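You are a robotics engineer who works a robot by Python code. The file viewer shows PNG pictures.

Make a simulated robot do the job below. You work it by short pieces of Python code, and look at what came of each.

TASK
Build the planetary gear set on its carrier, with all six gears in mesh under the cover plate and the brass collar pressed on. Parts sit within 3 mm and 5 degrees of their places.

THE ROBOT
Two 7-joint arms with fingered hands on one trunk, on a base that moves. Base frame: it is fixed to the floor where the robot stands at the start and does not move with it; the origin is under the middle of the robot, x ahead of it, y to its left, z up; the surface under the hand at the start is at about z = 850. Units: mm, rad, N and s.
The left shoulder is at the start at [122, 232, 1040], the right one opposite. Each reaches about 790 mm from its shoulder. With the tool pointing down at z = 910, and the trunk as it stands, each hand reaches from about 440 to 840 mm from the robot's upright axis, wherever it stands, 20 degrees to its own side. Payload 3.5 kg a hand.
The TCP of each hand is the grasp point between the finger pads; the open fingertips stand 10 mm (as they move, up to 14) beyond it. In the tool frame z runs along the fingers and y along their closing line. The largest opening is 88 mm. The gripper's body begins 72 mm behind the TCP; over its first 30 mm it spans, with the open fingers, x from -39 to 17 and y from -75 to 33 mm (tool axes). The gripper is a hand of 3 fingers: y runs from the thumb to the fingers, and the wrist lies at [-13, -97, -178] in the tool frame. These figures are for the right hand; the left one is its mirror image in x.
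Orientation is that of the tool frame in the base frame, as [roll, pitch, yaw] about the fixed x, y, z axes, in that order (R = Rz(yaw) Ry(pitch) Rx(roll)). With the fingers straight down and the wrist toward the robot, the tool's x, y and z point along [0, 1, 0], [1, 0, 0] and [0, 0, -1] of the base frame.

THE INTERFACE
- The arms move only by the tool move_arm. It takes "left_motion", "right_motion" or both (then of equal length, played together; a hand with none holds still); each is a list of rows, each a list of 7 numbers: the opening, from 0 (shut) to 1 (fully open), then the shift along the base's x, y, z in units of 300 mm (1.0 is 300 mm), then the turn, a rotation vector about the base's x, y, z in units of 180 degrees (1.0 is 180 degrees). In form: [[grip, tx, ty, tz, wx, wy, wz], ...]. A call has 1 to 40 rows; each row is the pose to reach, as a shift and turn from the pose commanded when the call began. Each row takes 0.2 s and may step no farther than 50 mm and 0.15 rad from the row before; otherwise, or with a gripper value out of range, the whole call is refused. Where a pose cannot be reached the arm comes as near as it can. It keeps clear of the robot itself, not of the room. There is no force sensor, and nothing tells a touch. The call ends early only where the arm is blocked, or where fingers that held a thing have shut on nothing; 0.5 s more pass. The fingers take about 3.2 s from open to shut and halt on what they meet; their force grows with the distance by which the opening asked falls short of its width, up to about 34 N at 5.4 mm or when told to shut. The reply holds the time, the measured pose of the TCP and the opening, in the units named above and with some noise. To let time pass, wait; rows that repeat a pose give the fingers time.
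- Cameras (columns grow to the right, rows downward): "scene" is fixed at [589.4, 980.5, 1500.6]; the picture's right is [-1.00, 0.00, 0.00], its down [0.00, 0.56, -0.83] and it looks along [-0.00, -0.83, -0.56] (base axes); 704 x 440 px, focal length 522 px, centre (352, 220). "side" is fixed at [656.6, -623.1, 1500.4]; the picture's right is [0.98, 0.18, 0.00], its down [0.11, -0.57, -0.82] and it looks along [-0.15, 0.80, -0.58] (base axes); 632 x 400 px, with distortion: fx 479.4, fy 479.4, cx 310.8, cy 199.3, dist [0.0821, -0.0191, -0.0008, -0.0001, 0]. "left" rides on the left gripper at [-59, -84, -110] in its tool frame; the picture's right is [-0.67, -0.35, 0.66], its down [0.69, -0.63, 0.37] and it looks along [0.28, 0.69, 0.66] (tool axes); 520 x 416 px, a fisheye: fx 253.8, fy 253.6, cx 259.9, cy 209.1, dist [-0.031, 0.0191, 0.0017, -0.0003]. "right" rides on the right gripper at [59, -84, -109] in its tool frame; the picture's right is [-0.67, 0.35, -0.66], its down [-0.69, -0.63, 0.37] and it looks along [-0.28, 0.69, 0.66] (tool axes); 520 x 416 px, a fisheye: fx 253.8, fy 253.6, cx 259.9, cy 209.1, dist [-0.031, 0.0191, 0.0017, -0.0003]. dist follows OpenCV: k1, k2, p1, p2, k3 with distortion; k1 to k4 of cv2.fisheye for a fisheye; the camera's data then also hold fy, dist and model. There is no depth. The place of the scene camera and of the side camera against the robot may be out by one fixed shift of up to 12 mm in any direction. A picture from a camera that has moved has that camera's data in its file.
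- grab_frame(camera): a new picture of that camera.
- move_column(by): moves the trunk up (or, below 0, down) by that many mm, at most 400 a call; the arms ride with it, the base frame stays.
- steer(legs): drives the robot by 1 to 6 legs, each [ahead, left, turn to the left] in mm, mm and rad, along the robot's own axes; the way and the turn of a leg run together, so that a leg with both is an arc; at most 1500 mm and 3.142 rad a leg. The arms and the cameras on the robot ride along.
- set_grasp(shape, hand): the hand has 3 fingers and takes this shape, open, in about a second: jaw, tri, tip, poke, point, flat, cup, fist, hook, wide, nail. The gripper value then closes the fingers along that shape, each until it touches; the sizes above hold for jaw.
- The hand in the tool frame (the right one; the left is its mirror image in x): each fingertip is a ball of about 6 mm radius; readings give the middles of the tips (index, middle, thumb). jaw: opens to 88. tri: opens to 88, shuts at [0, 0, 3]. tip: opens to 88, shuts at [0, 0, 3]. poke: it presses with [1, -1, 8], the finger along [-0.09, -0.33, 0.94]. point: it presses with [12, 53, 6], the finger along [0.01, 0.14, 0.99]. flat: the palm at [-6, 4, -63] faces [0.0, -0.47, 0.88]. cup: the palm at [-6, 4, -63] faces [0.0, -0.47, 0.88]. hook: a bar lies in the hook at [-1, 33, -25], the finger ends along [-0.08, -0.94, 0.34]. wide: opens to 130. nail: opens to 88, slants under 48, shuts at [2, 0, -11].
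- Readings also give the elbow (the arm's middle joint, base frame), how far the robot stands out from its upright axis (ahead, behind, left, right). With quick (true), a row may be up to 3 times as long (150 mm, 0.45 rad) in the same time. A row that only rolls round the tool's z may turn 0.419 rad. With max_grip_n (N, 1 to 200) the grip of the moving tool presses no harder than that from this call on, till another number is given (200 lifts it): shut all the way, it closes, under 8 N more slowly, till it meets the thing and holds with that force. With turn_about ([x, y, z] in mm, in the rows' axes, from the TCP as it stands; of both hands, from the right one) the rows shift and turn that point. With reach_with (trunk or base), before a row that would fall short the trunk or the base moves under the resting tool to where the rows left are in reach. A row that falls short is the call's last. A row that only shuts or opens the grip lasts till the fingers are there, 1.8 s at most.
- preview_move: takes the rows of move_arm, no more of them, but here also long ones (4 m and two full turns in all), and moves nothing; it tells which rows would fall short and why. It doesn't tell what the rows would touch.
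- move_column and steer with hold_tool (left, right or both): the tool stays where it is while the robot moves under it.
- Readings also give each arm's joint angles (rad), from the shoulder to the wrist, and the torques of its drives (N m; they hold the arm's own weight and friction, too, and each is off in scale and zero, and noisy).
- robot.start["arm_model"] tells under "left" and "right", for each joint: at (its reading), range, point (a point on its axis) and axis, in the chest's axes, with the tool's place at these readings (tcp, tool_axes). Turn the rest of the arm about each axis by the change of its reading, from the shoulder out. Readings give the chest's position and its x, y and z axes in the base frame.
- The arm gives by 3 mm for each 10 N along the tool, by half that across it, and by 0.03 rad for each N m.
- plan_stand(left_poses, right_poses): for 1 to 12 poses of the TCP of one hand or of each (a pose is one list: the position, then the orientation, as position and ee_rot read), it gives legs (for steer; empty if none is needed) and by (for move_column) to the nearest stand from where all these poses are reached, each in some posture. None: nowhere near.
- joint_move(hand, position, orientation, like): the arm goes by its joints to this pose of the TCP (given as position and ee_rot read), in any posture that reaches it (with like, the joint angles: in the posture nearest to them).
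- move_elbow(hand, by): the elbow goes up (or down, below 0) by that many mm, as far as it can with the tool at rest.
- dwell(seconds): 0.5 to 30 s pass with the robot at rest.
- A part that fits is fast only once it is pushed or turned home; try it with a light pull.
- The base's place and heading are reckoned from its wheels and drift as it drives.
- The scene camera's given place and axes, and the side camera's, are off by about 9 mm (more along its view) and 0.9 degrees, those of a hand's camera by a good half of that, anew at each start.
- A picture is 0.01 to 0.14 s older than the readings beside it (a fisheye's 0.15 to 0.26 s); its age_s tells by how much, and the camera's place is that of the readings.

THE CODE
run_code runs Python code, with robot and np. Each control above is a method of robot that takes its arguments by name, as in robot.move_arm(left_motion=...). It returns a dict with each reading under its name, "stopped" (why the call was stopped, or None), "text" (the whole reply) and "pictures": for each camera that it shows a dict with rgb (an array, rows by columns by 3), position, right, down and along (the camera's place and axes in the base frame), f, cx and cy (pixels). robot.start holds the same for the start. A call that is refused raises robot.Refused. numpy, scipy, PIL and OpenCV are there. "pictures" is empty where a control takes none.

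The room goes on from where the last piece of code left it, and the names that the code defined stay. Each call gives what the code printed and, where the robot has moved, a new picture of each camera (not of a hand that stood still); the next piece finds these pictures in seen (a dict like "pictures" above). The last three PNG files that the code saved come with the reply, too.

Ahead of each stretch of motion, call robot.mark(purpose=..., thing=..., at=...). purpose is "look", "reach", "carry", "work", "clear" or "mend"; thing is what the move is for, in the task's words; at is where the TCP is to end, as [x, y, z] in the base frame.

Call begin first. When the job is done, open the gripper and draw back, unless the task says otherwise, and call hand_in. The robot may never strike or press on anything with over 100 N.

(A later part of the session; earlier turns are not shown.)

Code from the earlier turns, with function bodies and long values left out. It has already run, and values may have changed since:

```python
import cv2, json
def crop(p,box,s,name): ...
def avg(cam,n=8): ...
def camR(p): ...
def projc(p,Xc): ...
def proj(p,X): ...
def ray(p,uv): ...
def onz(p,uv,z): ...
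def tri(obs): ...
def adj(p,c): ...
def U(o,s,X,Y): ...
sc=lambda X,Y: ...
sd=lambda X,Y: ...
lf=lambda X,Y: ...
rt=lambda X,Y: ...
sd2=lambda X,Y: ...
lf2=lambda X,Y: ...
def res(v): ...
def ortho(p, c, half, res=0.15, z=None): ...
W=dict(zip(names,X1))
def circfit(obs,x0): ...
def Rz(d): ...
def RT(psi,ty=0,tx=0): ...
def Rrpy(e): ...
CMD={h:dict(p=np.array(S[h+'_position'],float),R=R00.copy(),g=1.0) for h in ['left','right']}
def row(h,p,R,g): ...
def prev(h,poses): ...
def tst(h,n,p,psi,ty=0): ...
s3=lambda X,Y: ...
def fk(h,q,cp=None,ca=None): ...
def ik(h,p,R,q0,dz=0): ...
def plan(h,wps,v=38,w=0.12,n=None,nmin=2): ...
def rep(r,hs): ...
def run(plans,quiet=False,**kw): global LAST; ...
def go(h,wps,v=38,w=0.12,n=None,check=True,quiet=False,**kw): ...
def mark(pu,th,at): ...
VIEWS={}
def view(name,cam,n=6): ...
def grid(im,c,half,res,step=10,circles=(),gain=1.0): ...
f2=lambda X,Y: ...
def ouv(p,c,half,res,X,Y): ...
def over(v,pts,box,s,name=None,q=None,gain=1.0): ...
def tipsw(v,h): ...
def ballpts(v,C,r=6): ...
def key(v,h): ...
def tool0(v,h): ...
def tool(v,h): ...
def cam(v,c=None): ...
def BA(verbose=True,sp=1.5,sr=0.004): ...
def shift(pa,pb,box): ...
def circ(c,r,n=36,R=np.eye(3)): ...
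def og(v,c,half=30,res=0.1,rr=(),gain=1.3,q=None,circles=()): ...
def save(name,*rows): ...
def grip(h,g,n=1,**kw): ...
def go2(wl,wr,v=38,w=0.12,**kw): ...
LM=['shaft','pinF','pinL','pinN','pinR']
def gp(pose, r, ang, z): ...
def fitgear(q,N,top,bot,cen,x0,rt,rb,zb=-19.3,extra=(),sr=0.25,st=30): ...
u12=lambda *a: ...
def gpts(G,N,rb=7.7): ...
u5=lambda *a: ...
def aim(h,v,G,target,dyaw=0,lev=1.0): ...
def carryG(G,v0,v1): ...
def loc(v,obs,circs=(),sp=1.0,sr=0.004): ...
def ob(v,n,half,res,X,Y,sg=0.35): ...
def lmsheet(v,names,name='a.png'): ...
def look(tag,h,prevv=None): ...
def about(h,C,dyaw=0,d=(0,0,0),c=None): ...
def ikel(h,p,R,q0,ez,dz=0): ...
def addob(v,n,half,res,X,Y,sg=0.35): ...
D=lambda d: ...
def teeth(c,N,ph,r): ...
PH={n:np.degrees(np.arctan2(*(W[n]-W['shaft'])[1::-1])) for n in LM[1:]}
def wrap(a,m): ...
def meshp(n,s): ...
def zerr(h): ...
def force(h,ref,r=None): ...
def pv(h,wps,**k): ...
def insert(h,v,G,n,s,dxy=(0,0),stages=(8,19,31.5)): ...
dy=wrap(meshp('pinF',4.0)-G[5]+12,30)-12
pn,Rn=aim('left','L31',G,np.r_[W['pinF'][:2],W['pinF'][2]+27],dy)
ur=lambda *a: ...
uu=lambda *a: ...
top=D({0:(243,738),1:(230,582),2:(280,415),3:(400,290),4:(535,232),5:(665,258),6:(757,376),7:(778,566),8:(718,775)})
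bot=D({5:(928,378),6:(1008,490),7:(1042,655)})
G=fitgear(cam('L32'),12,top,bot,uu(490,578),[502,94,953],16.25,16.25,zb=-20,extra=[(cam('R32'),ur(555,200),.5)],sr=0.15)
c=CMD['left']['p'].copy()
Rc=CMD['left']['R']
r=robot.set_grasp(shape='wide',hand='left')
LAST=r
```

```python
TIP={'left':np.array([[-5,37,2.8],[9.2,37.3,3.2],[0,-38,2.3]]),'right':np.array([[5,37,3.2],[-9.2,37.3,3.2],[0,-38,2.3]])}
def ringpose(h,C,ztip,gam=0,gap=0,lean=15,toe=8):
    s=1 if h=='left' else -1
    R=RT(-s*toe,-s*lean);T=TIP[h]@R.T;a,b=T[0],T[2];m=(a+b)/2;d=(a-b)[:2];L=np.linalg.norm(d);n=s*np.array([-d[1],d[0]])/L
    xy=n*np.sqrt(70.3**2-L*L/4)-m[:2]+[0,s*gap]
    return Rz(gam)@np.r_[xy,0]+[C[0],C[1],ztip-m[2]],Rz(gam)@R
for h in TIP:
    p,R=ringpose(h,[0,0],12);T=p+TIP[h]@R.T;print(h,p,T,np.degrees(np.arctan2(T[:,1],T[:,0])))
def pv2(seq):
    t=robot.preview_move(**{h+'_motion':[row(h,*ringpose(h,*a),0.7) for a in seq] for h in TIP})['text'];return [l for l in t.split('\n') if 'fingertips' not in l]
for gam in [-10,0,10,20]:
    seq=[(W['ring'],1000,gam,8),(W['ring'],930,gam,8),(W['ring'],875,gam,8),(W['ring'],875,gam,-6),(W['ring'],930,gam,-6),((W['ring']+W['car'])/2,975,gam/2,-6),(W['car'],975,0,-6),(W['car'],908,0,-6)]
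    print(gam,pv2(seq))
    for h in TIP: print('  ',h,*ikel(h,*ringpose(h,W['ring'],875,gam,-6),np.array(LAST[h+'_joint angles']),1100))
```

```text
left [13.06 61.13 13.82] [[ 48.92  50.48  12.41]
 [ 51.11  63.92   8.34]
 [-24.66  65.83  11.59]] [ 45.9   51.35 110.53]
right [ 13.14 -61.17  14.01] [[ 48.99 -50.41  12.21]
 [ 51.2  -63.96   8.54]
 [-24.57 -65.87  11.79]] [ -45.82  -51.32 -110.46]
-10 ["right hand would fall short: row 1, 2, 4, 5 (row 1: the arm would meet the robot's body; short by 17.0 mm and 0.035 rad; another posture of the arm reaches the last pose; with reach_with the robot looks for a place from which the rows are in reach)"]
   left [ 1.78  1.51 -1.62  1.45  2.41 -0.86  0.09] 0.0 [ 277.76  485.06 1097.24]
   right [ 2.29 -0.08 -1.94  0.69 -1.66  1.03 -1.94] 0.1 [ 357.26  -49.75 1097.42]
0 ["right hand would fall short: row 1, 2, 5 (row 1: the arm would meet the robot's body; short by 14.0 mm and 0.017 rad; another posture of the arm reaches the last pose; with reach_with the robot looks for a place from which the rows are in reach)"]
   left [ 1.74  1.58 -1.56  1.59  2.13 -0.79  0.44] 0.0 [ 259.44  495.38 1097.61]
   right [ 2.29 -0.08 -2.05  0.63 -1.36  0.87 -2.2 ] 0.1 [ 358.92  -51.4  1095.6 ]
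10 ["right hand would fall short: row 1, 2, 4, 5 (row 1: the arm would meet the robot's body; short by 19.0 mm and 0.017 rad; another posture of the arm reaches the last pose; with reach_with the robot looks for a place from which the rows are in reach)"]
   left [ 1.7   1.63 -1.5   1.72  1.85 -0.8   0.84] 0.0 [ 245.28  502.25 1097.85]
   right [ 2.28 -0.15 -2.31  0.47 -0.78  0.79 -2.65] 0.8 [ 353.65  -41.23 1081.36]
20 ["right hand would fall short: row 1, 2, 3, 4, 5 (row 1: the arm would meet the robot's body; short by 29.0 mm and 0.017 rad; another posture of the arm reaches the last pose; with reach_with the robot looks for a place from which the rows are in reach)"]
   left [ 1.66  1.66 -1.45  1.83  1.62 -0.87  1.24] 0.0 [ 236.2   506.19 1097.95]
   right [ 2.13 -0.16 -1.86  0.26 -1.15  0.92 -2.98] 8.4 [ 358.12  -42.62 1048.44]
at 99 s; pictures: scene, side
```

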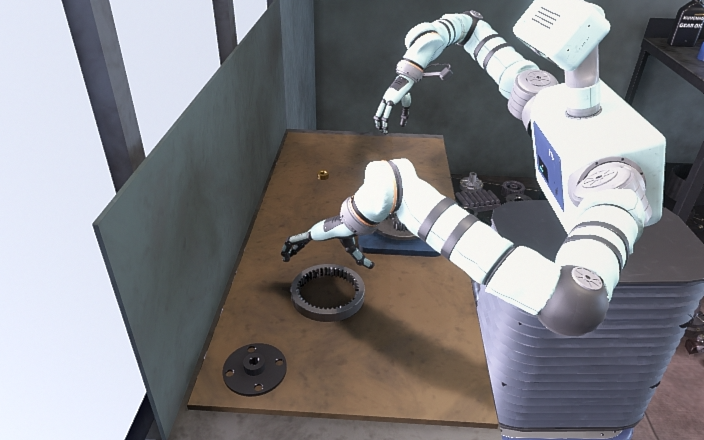

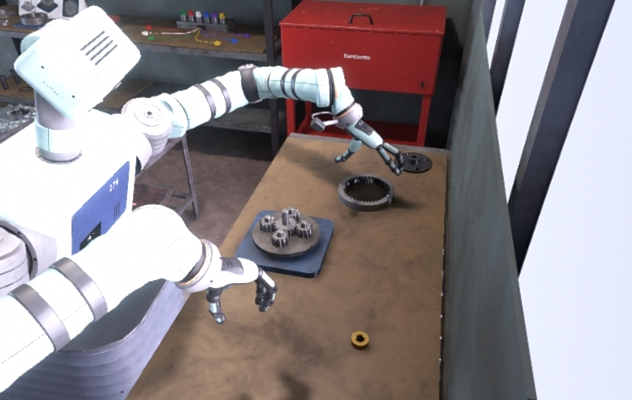

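```python
for C in [(608,260),(608,235),(610,210)]:
  C=np.array(C,float)
  for gam in [0]:
    seq=[(C,1000,gam,8),(C,930,gam,8),(C,875,gam,8),(C,875,gam,-6),(C,930,gam,-6),(C,975,gam,-6),((C+W['car'][:2])/2,975,gam/2,-6),(W['car'],975,0,-6),(W['car'],908,0,-6),(W['car'],908,6,-6),(W['car'],908,-6,-6)]
    print(C,pv2(seq))
    print('  ',*ikel('right',*ringpose('right',C,875,gam,-6),np.array(LAST['right_joint angles']),1150))
# ring and planet phases
def phase(q,c,r0,r1,N,amask=None):
    a=np.arange(0,360,0.5);g=cv2.cvtColor(q['rgbf'].astype(np.float32),cv2.COLOR_RGB2GRAY);s=0
    for r in np.linspace(r0,r1,5):
        uv=(proj(q,np.array(c)+np.c_[r*np.cos(np.radians(a)),r*np.sin(np.radians(a)),0*a])-.5).astype(np.float32)
        s=s+cv2.remap(g,uv[None,:,0],uv[None,:,1],cv2.INTER_CUBIC)[0]
    from scipy.ndimage import uniform_filter1d
    s=s-uniform_filter1d(s,int(round(720/N)),mode='wrap')
    if amask is not None: s=s*(np.abs(wrap(a-amask[0],360))<amask[1])
    z=(s*np.exp(1j*N*np.radians(a))).sum();return round(np.degrees(np.angle(z))/N%(360/N),2)
print('ring phase',[phase(cam('L35'),W['ring']+[-0.3,0,0],52,54,42,(m,25)) for m in (170,200,230,260)])
pp={n:phase(cam('L34'),np.r_[W[n][:2]+[-0.3,0.2],W['sunS'][2]],13.6,15.4,12,(PH[n],110)) for n in PH};print(pp)
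print('ring phase needed',{n:round((PH[n]+(wrap(pp[n]-PH[n],30)+15)*12/42)%(360/42),2) for n in PH})
```

```text
[608. 260.] ['every row is in reach']
   [ 2.43  0.03 -2.27  0.93 -1.12  0.64 -2.07] 0.1 [ 358.25  -72.   1143.78]
[608. 235.] ['every row is in reach']
   [ 2.37  0.17 -2.08  1.07 -1.5   0.71 -1.93] 0.0 [ 378.75 -111.12 1147.33]
[610. 210.] ['every row is in reach']
   [ 2.32  0.28 -2.    1.18 -1.68  0.75 -1.88] 0.0 [ 390.83 -142.51 1148.08]
ring phase [np.float64(6.38), np.float64(6.27), np.float64(5.97), np.float64(5.82)]
{'pinF': np.float64(0.96), 'pinL': np.float64(18.5), 'pinN': np.float64(2.57), 'pinR': np.float64(13.54)}
ring phase needed {'pinF': np.float64(2.15), 'pinL': np.float64(2.87), 'pinN': np.float64(2.58), 'pinR': np.float64(1.43)}
at 99 s; pictures: scene, side
```

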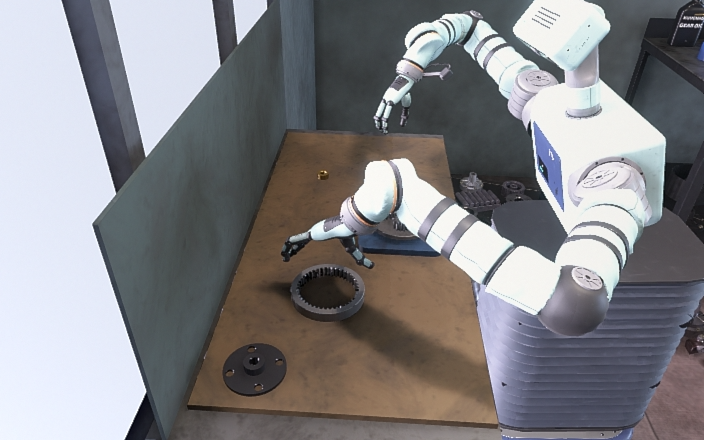

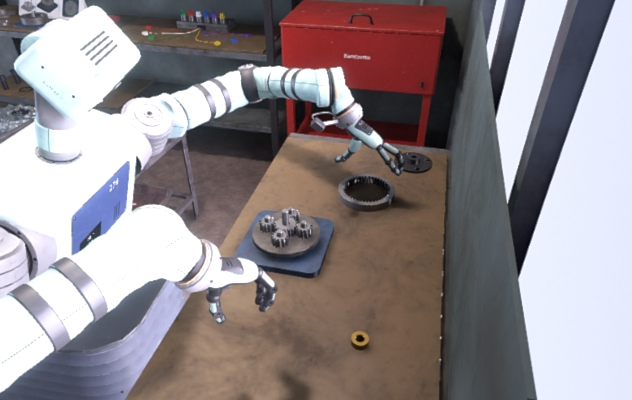

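```python
r=robot.set_grasp(shape='jaw',hand='left');LAST=r;CMD['left']['g']=1.0
OFF={'left':np.array([-1.6,-1.2,1.3]),'right':np.array([-1.2,-2.3,0.8])}
def rp(h,C,z,gam=0,gap=0,g=0.7):
    p,R=ringpose(h,C,z,gam,gap);return (p-OFF[h],R,g)
C1=np.array([608,245.])
mark('reach','ring gear',rp('left',W['ring'],875,0,8)[0])
r=go2([rp('left',W['ring'],918,0,8),rp('left',W['ring'],886,0,8)],[([570,-20,1000],RT(22,8),0.7),rp('right',C1,950,0,10),rp('right',C1,886,0,3)],v=32)
look(36,'left');view('R36','right')
save('a.png',[og(v,W['ring'],80,.2,rr=(64.5,)) for v in ['L36','R36']])
tp=lambda t:np.r_[tipsw('L%d'%t,'left'),tipsw('R%d'%t,'right')]
print(tp(36))
save('b.png',[over('sd36',ballpts('sd36',tp(36)),(310,130,430,240),7),over('sc36',ballpts('sc36',tp(36)),(270,230,390,340),7)])
```

```text
left pos [620.6, 367.7, 888.9] err [-1.79 -0.69  2.38] roterr [ 0.12 -0.27  0.17] w 64.3
   tips [[-4.5, 37.3, 2.8], [9.0, 36.5, 2.7], [0.0, -38.3, 2.9]] elbow [254.8, 507.4, 1018.0]
   q [1.054, 1.443, -0.546, 1.559, 1.944, -1.222, 0.63] tau [12.02, 6.24, 3.84, 0.08, 0.12, 0.25, 0.06]
right pos [620.2, 180.0, 888.7] err [-2.14 -3.13  1.49] roterr [-0.04 -0.04  0.02] w 62.9
   tips [[5.0, 36.2, 4.2], [-10.3, 36.7, 3.5], [0.3, -37.0, 3.9]] elbow [411.5, -156.5, 1070.9]
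   q [2.007, 0.267, -1.384, 1.114, -2.321, 1.251, -2.122] tau [16.1, 4.38, 5.01, -0.9, -0.02, -0.37, -0.16]
t 104.8 stopped None chest [64.7, 2.2, 1029.9] [1.0, -0.3, 0.002]
[[656.87 357.6  887.51]
 [657.87 370.66 884.15]
 [582.57 372.18 885.93]
 [655.22 190.91 885.95]
 [657.81 176.16 882.68]
 [583.38 176.12 884.99]]
at 105 s; pictures: scene, right, left, side, a.png, b.png
```

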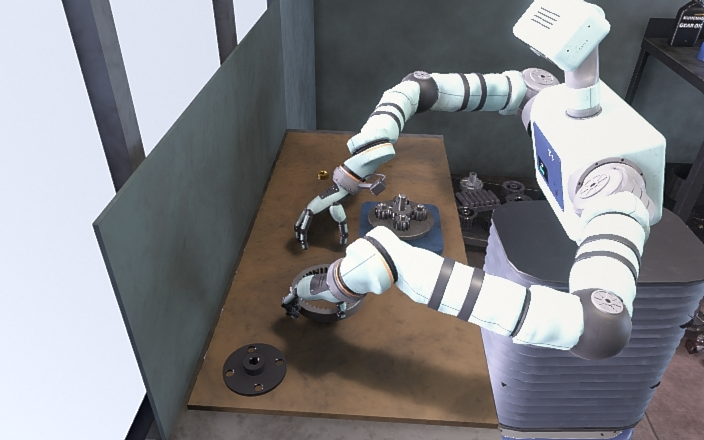

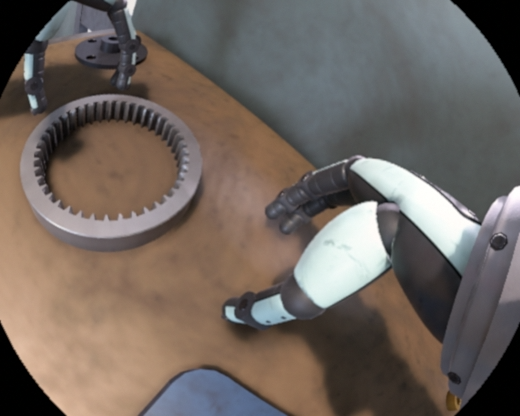

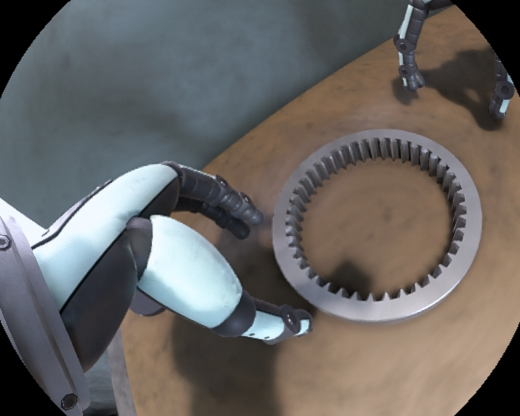

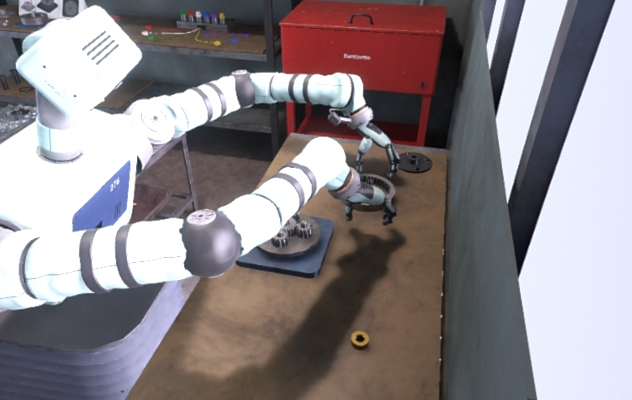

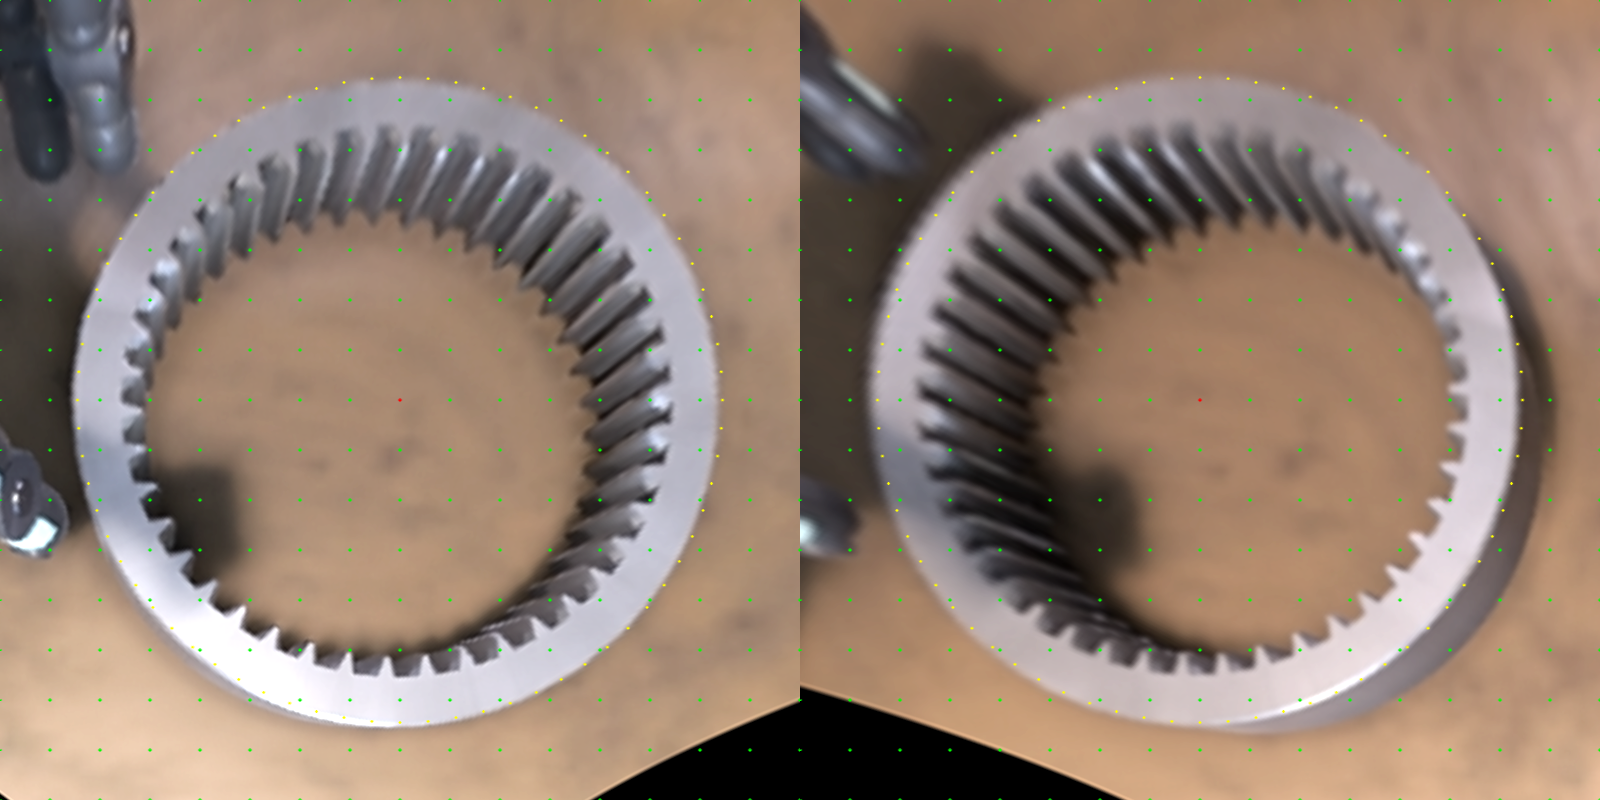

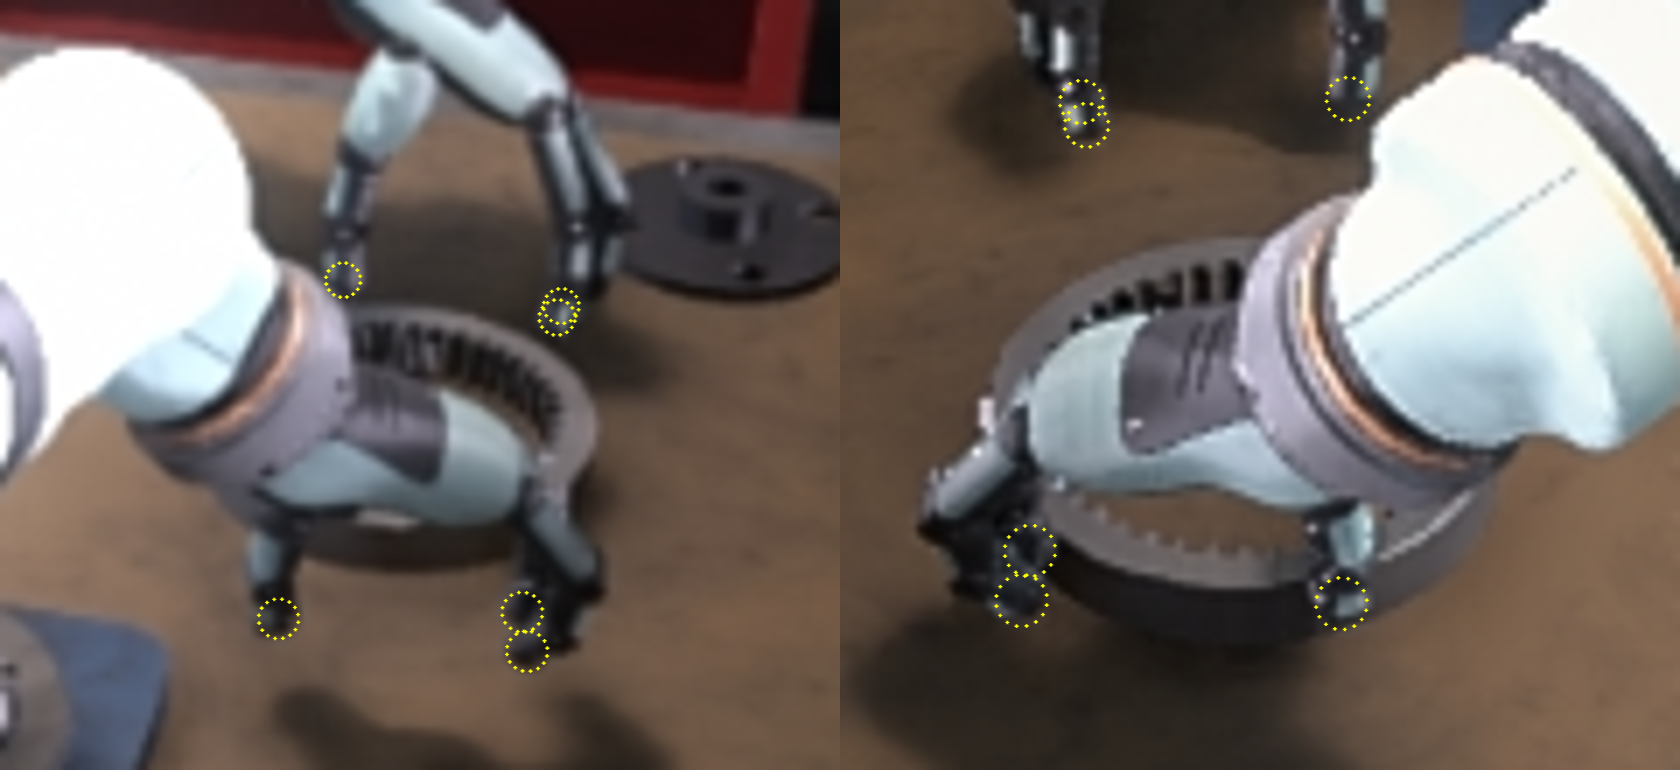

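```python
refR=dict(VIEWS['L36']['read'])
OFF={'left':np.array([-1.8,-1.5,1.8]),'right':np.array([-2.1,-3.5,0.8])}
mark('work','ring gear',rp('left',C1,874,0,-3)[0])
a=plan('left',[rp('left',W['ring'],874,0,6)],n=4);b=plan('right',[rp('right',C1,874,0,2)],n=4)
u=np.linspace(0,1,11)[1:];u=0.5*u+0.5*(3*u**2-2*u**3)
for k in u:
    a.append(rp('left',C1,874,0,(1-k)*(W['ring'][1]+6-C1[1])+k*-1));b.append(rp('right',C1,874,0,2-2*k))
for g in (-2,-3): a.append(rp('left',C1,874,0,g));b.append(rp('right',C1,874,0,g))
t=robot.preview_move(left_motion=[row('left',*x) for x in a],right_motion=[row('right',*x) for x in b])['text'];print(t.split('\n')[0])
assert 'every row' in t
run({'left':a,'right':b})
print(force('left',refR),force('right',refR))
look(37,'left');view('R37','right')
c37=np.r_[C1,W['ring'][2]]
save('a.png',[og(v,c37,85,.22,rr=(64.5,)) for v in ['L37','R37']])
print(tp(37)-[*C1,863])
```

```text
every row is in reach
left pos [623.2, 305.6, 876.5] err [0.34 0.97 2.48] roterr [ 0.25 -0.18  0.2 ] w 47.5
   tips [[-3.4, 29.0, 2.7], [8.3, 26.4, 3.4], [3.6, -31.5, 1.7]] elbow [272.0, 496.9, 1008.5]
   q [1.117, 1.374, -0.613, 1.688, 1.784, -1.22, 0.85] tau [12.87, 3.45, 3.99, 3.55, 1.54, 0.95, 0.2]
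right pos [622.1, 186.1, 877.5] err [-1.14 -4.23  2.29] roterr [0.06 0.04 0.16] w 61.8
   tips [[5.3, 34.5, 4.0], [-8.5, 34.8, 2.6], [-3.7, -38.1, 2.2]] elbow [413.9, -149.0, 1060.9]
   q [1.988, 0.234, -1.372, 1.075, -2.342, 1.246, -2.133] tau [16.91, 3.92, 5.76, -0.12, -0.1, -0.94, 0.1]
t 108.5 stopped None chest [65.0, 1.9, 1027.8] [1.0, -0.3, 0.002]
[ 4.29  6.82 -1.11] [-1.43 -4.23 -0.47]
[[ 43.4   52.73  11.83]
 [ 42.34  64.11   8.17]
 [-15.59  67.9   10.86]
 [ 47.38 -47.91  12.  ]
 [ 49.61 -61.42   9.76]
 [-23.19 -67.28  11.44]]
at 108 s; pictures: scene, right, left, side, a.png
```

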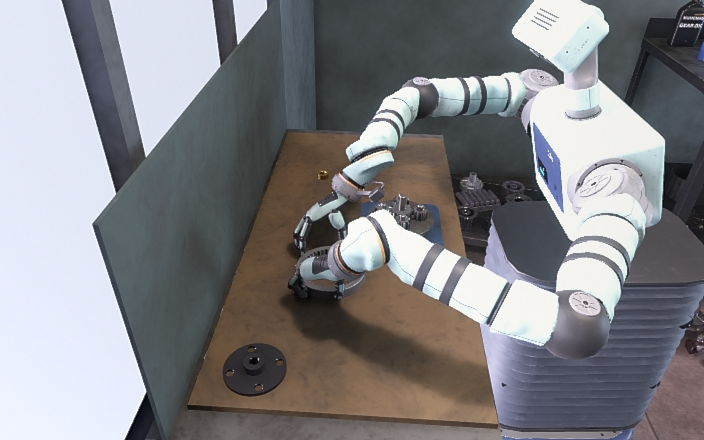

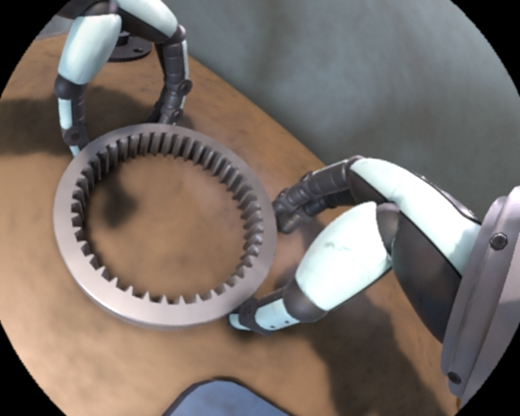

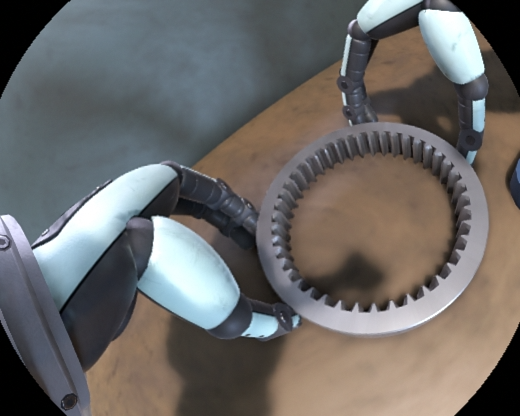

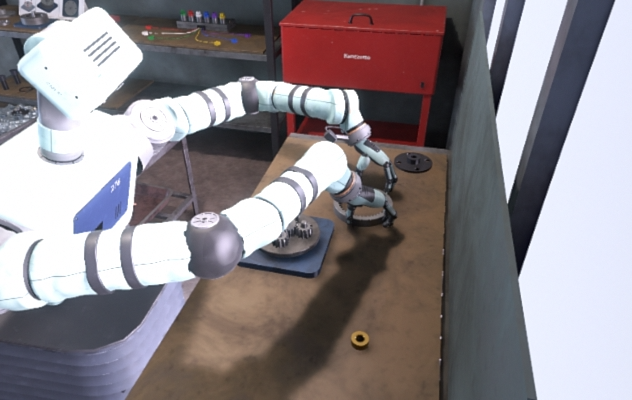

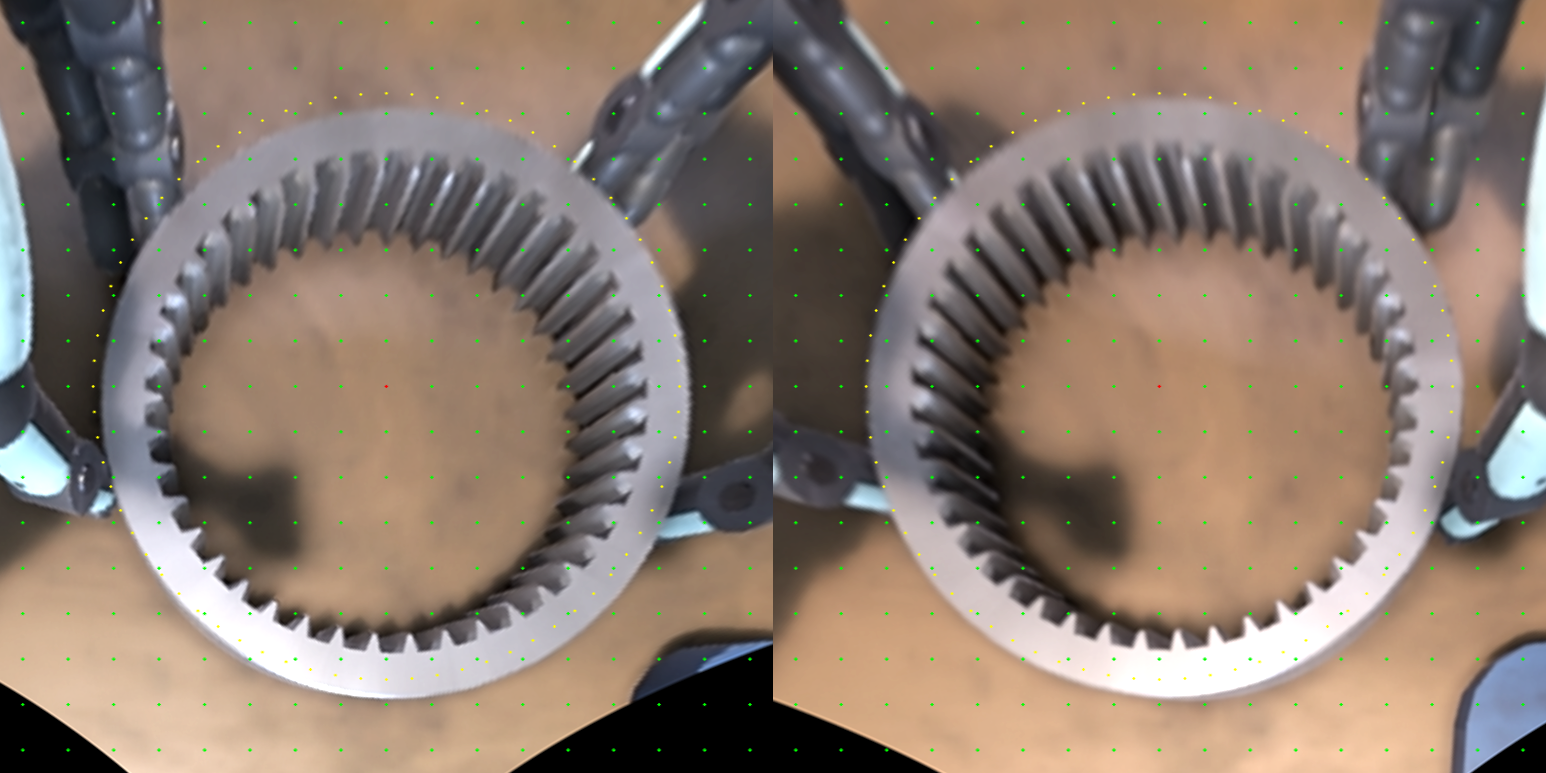

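```python
TIP={'left':np.array([[-5,41,2.8],[9.2,41.3,3.2],[0,-42,2.0]]),'right':np.array([[5,41,3.2],[-9.2,41.3,3.2],[0,-42,2.0]])}
def rp(h,C,z,gam=0,gap=0,g=0.8):
    p,R=ringpose(h,C,z,gam,gap,lean=16,toe=3);return (p-OFF[h],R,g)
C2=np.array([605,244.])
OFF={'left':np.array([-1.3,-1.2,2.2]),'right':np.array([-1.6,-3.2,1.8])}
a=plan('left',[rp('left',C2,874.5,0,-0.5)],n=4)+[rp('left',C2,874.5,0,g) for g in (-2,-3.5,-5,-5)]
b=plan('right',[rp('right',C2,874.5,0,-0.5)],n=4)+[rp('right',C2,874.5,0,g) for g in (-2,-3.5,-5,-5)]
def run2(a,b,**kw):
    t=robot.preview_move(left_motion=[row('left',*x) for x in a],right_motion=[row('right',*x) for x in b])['text']
    if 'every row' not in t: raise Exception(t)
    r=run({'left':a,'right':b},**kw);print('F',force('left',refR),force('right',refR));return r
run2(a,b)
look(38,'left');view('R38','right')
c38=np.r_[C2,W['ring'][2]]
save('a.png',[og(v,c38,85,.22,rr=(64.5,)) for v in ['L38','R38']])
print(tp(38)-[*C2,863])
```

```text
left pos [612.7, 298.9, 875.2] err [-0.64 -0.66  1.28] roterr [-0.11 -0.14  0.02] w 68.7
   tips [[-4.2, 40.1, 3.7], [9.6, 35.9, 2.3], [4.0, -39.8, 3.8]] elbow [263.5, 504.0, 1011.9]
   q [1.091, 1.41, -0.618, 1.766, 1.721, -1.189, 1.0] tau [12.43, 3.68, 3.87, 2.75, 1.14, 0.96, 0.22]
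right pos [610.3, 188.6, 876.5] err [-3.42 -4.19  1.99] roterr [-0.15  0.3   0.25] w 73.4
   tips [[5.2, 41.7, 3.4], [-10.3, 40.7, 4.3], [-1.6, -44.9, 2.1]] elbow [413.1, -144.7, 1064.3]
   q [2.004, 0.23, -1.396, 1.121, -2.391, 1.304, -2.002] tau [15.9, 2.7, 5.82, 0.02, -0.02, -1.16, 0.18]
t 110.6 stopped None chest [62.8, 2.2, 1028.1] [1.0, -0.3, 0.002]
F [ 1.94  5.99 -0.1 ] [-2.21 -6.93  1.4 ]
[[ 47.49  47.76   9.91]
 [ 44.01  61.6    7.42]
 [-31.89  59.76   7.34]
 [ 46.59 -47.11  11.43]
 [ 46.39 -61.81   6.33]
 [-39.49 -58.91  11.28]]
at 111 s; pictures: scene, right, left, side, a.png
```

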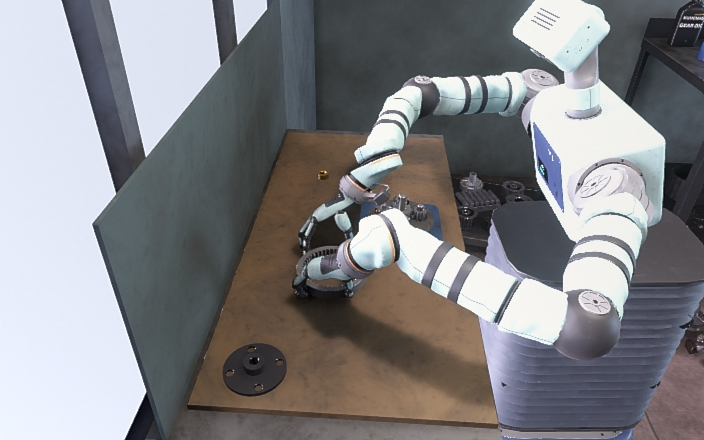

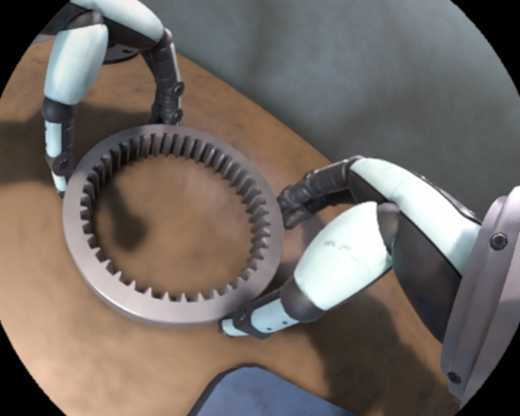

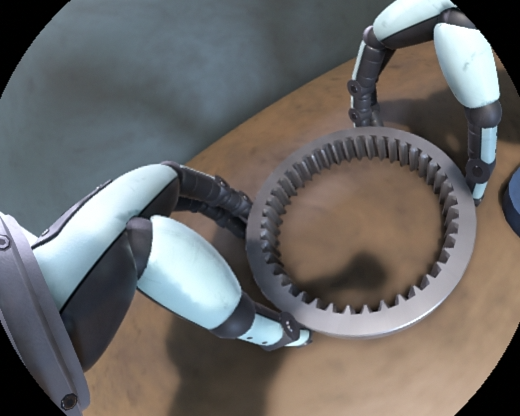

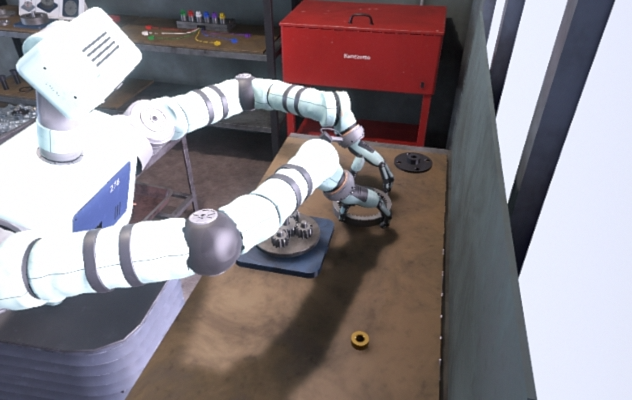

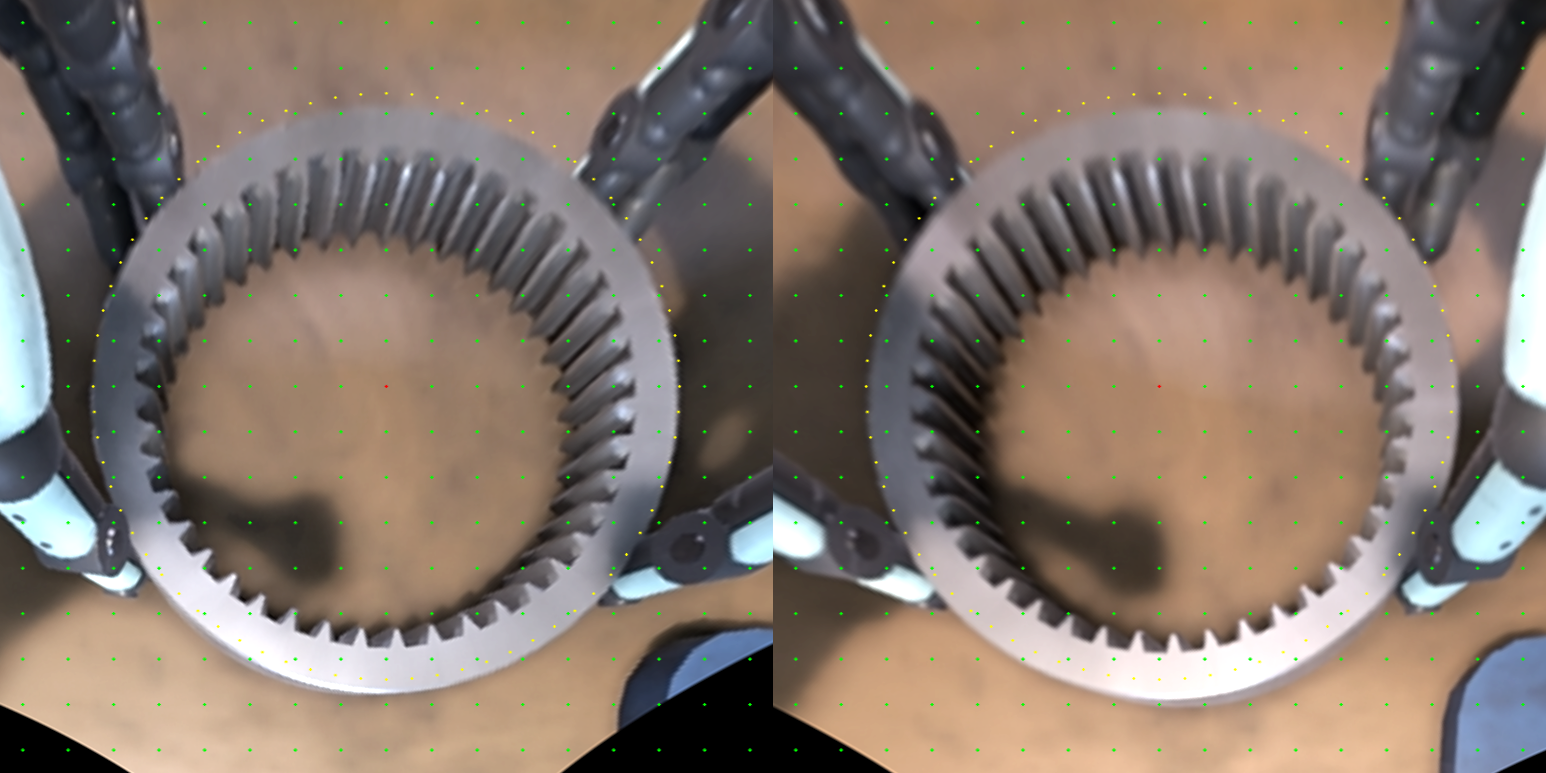

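```python
mark('carry','ring gear',rp('left',W['car'],907,0,-7.5)[0])
seq=[(874.5,-6.3),(874.5,-7.5),(876,-7.5),(880,-7.5),(886,-7.5),(892,-7.5),(896,-7.5)]
run2(*[[rp(h,C2,z,0,g) for z,g in seq] for h in ['left','right']])
look(39,'left');view('R39','right')
c39=np.r_[C2+[-3.5,-0.5],W['ring'][2]+20]
save('a.png',[og(v,c39,85,.22,rr=(64.5,)) for v in ['L39','R39']])
save('b.png',[over('sd39',[],(310,150,430,260),7,gain=1.3),over('sc39',[],(270,210,390,320),7,gain=1.3)])
print(tp(39)-[*C2,883])
```

```text
left pos [611.0, 295.2, 897.1] err [-2.34 -1.86  1.68] roterr [-0.21  0.04  0.14] w 68.4
   tips [[-4.9, 42.1, 3.1], [9.5, 40.2, 2.2], [0.0, -40.7, 1.6]] elbow [267.4, 496.5, 1019.8]
   q [1.147, 1.419, -0.62, 1.773, 1.759, -1.246, 1.038] tau [12.31, 5.2, 3.97, -0.39, 0.02, 0.25, 0.05]
right pos [612.5, 192.9, 899.3] err [-1.22 -2.39  3.29] roterr [-0.2   0.19 -0.07] w 70.7
   tips [[4.9, 41.2, 3.5], [-9.9, 40.5, 3.9], [0.0, -40.6, 3.2]] elbow [410.3, -142.0, 1076.0]
   q [2.047, 0.229, -1.384, 1.101, -2.36, 1.33, -2.03] tau [15.17, 4.71, 5.0, -0.93, -0.11, -0.4, -0.11]
t 112.6 stopped None chest [64.5, 1.8, 1027.9] [1.0, -0.3, 0.002]
F [-1.21  0.02  0.43] [-0.83 -0.44  0.53]
[[ 47.77  43.53  12.47]
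 [ 46.57  57.69   9.31]
 [-34.67  52.79  12.59]
 [ 48.35 -43.33  14.13]
 [ 48.36 -57.48   9.71]
 [-33.1  -52.31  13.36]]
at 113 s; pictures: scene, right, left, side, a.png, b.png
```

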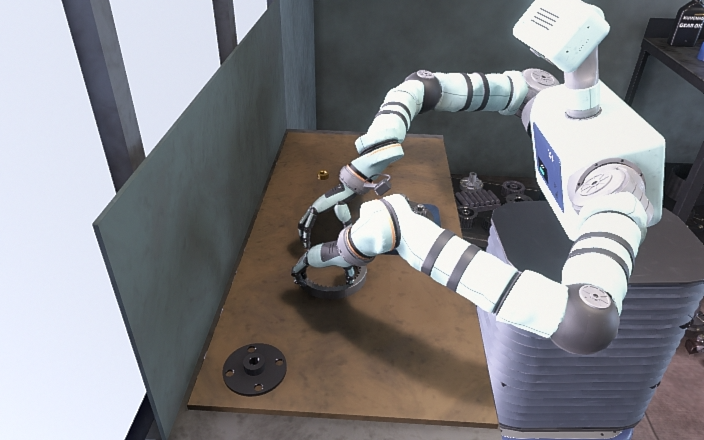

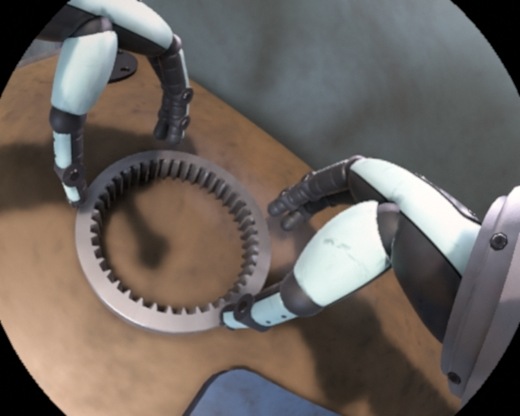

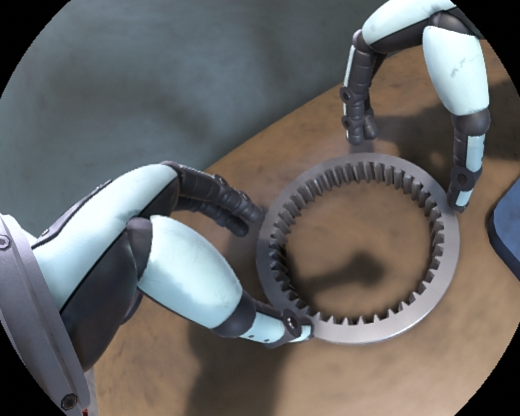

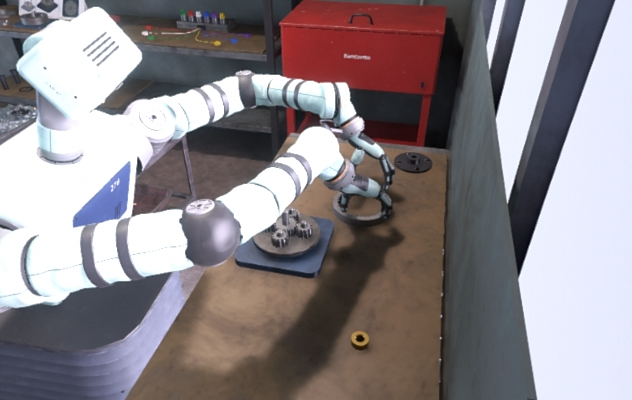

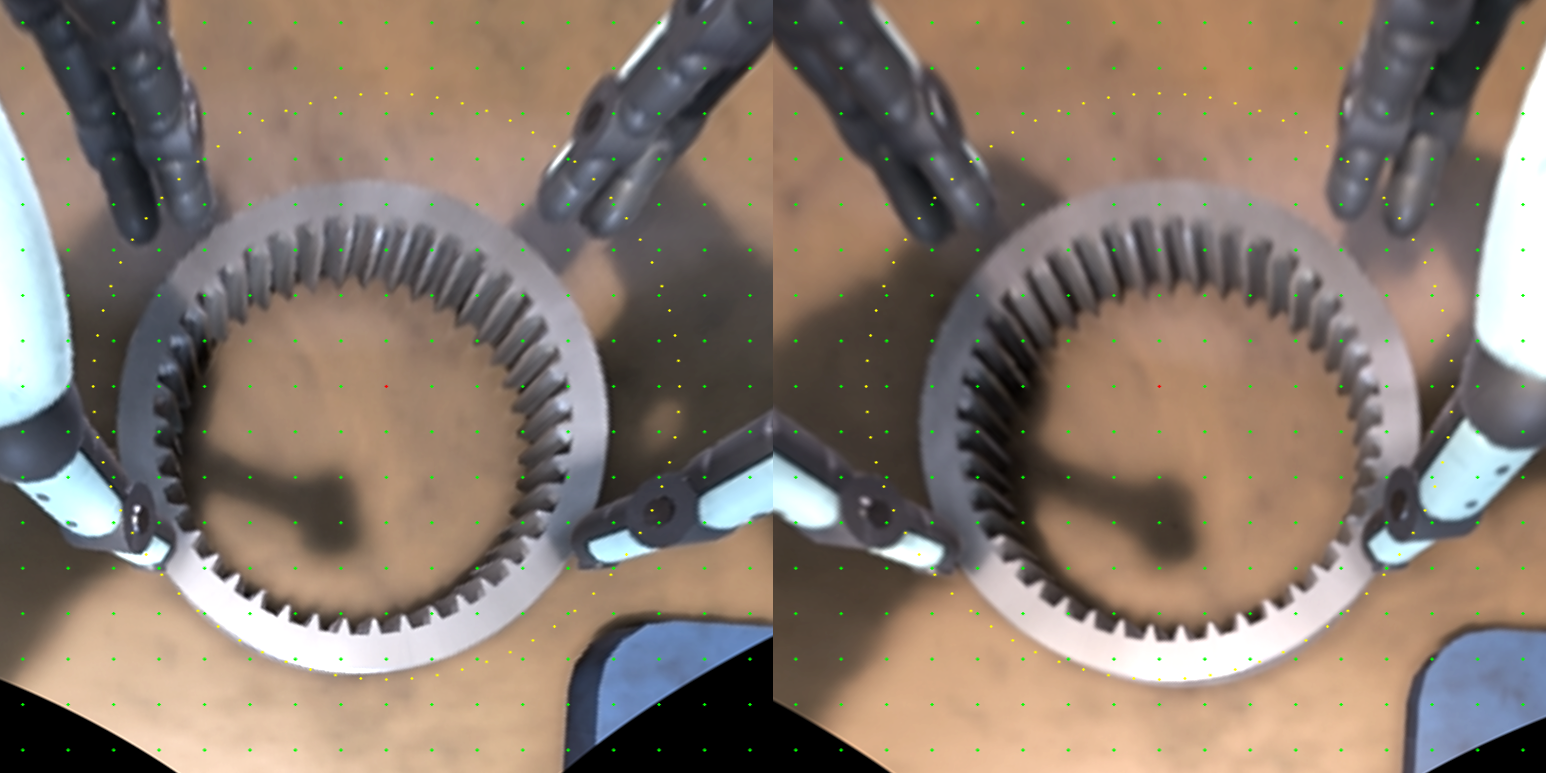

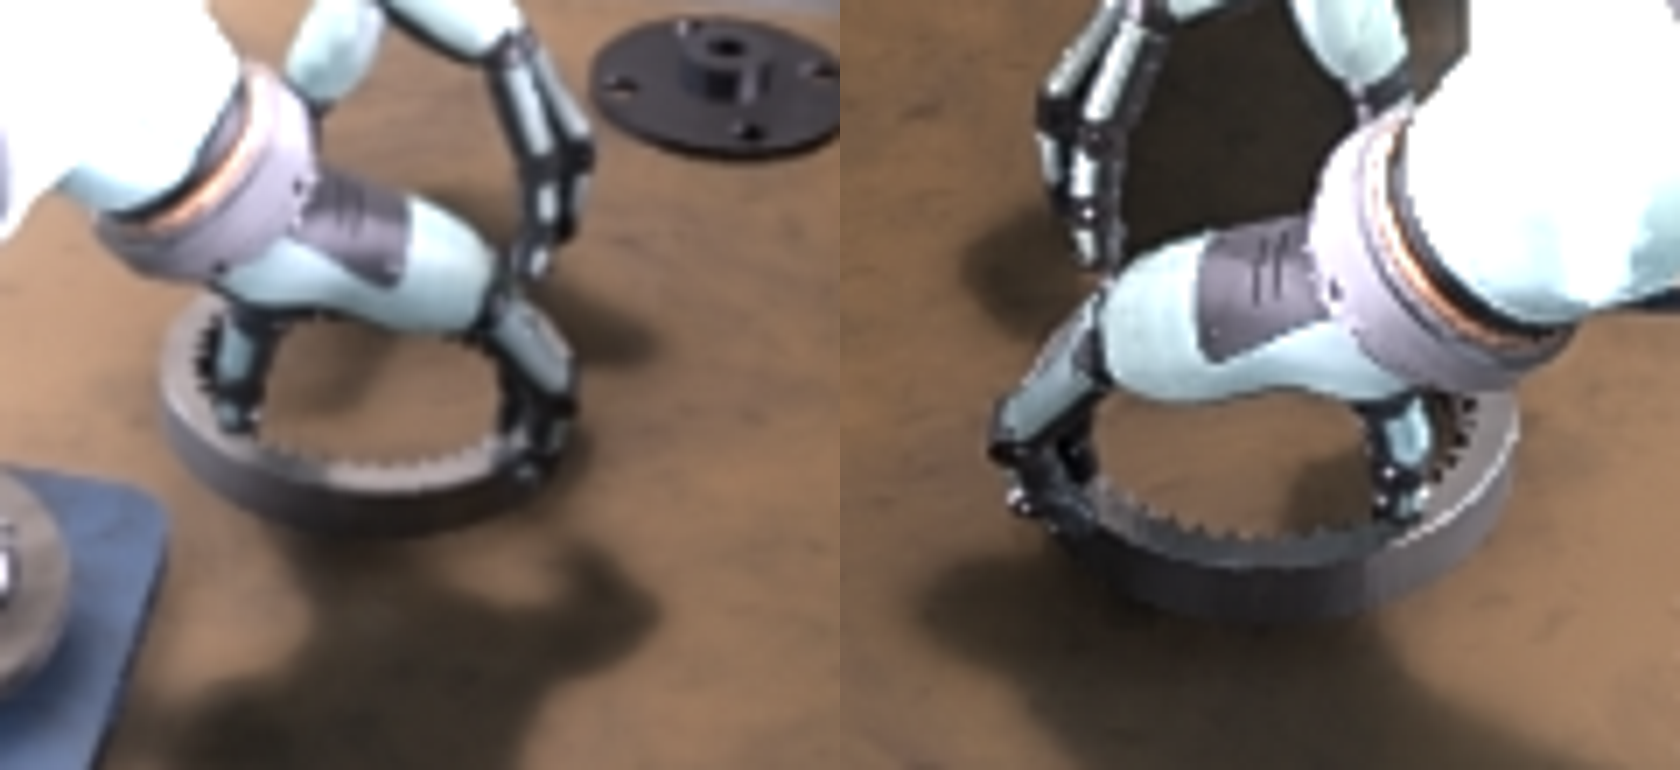

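```python
c39=np.r_[C2,W['ring'][2]]
save('a.png',[og(v,c39,85,.22,rr=(64.5,)) for v in ['L39','R39']])
save('b.png',[over('L38',ballpts('L38',tp(38)),(440,120,520,220),9,gain=1.4),over('R38',ballpts('R38',tp(38)),(20,110,100,210),9,gain=1.4)])
save('c.png',[over('sd38',[],(325,175,410,240),9,gain=1.5),over('sc38',[],(280,245,370,310),9,gain=1.6)])
```

```text
at 113 s; pictures: a.png, b.png, c.png
```

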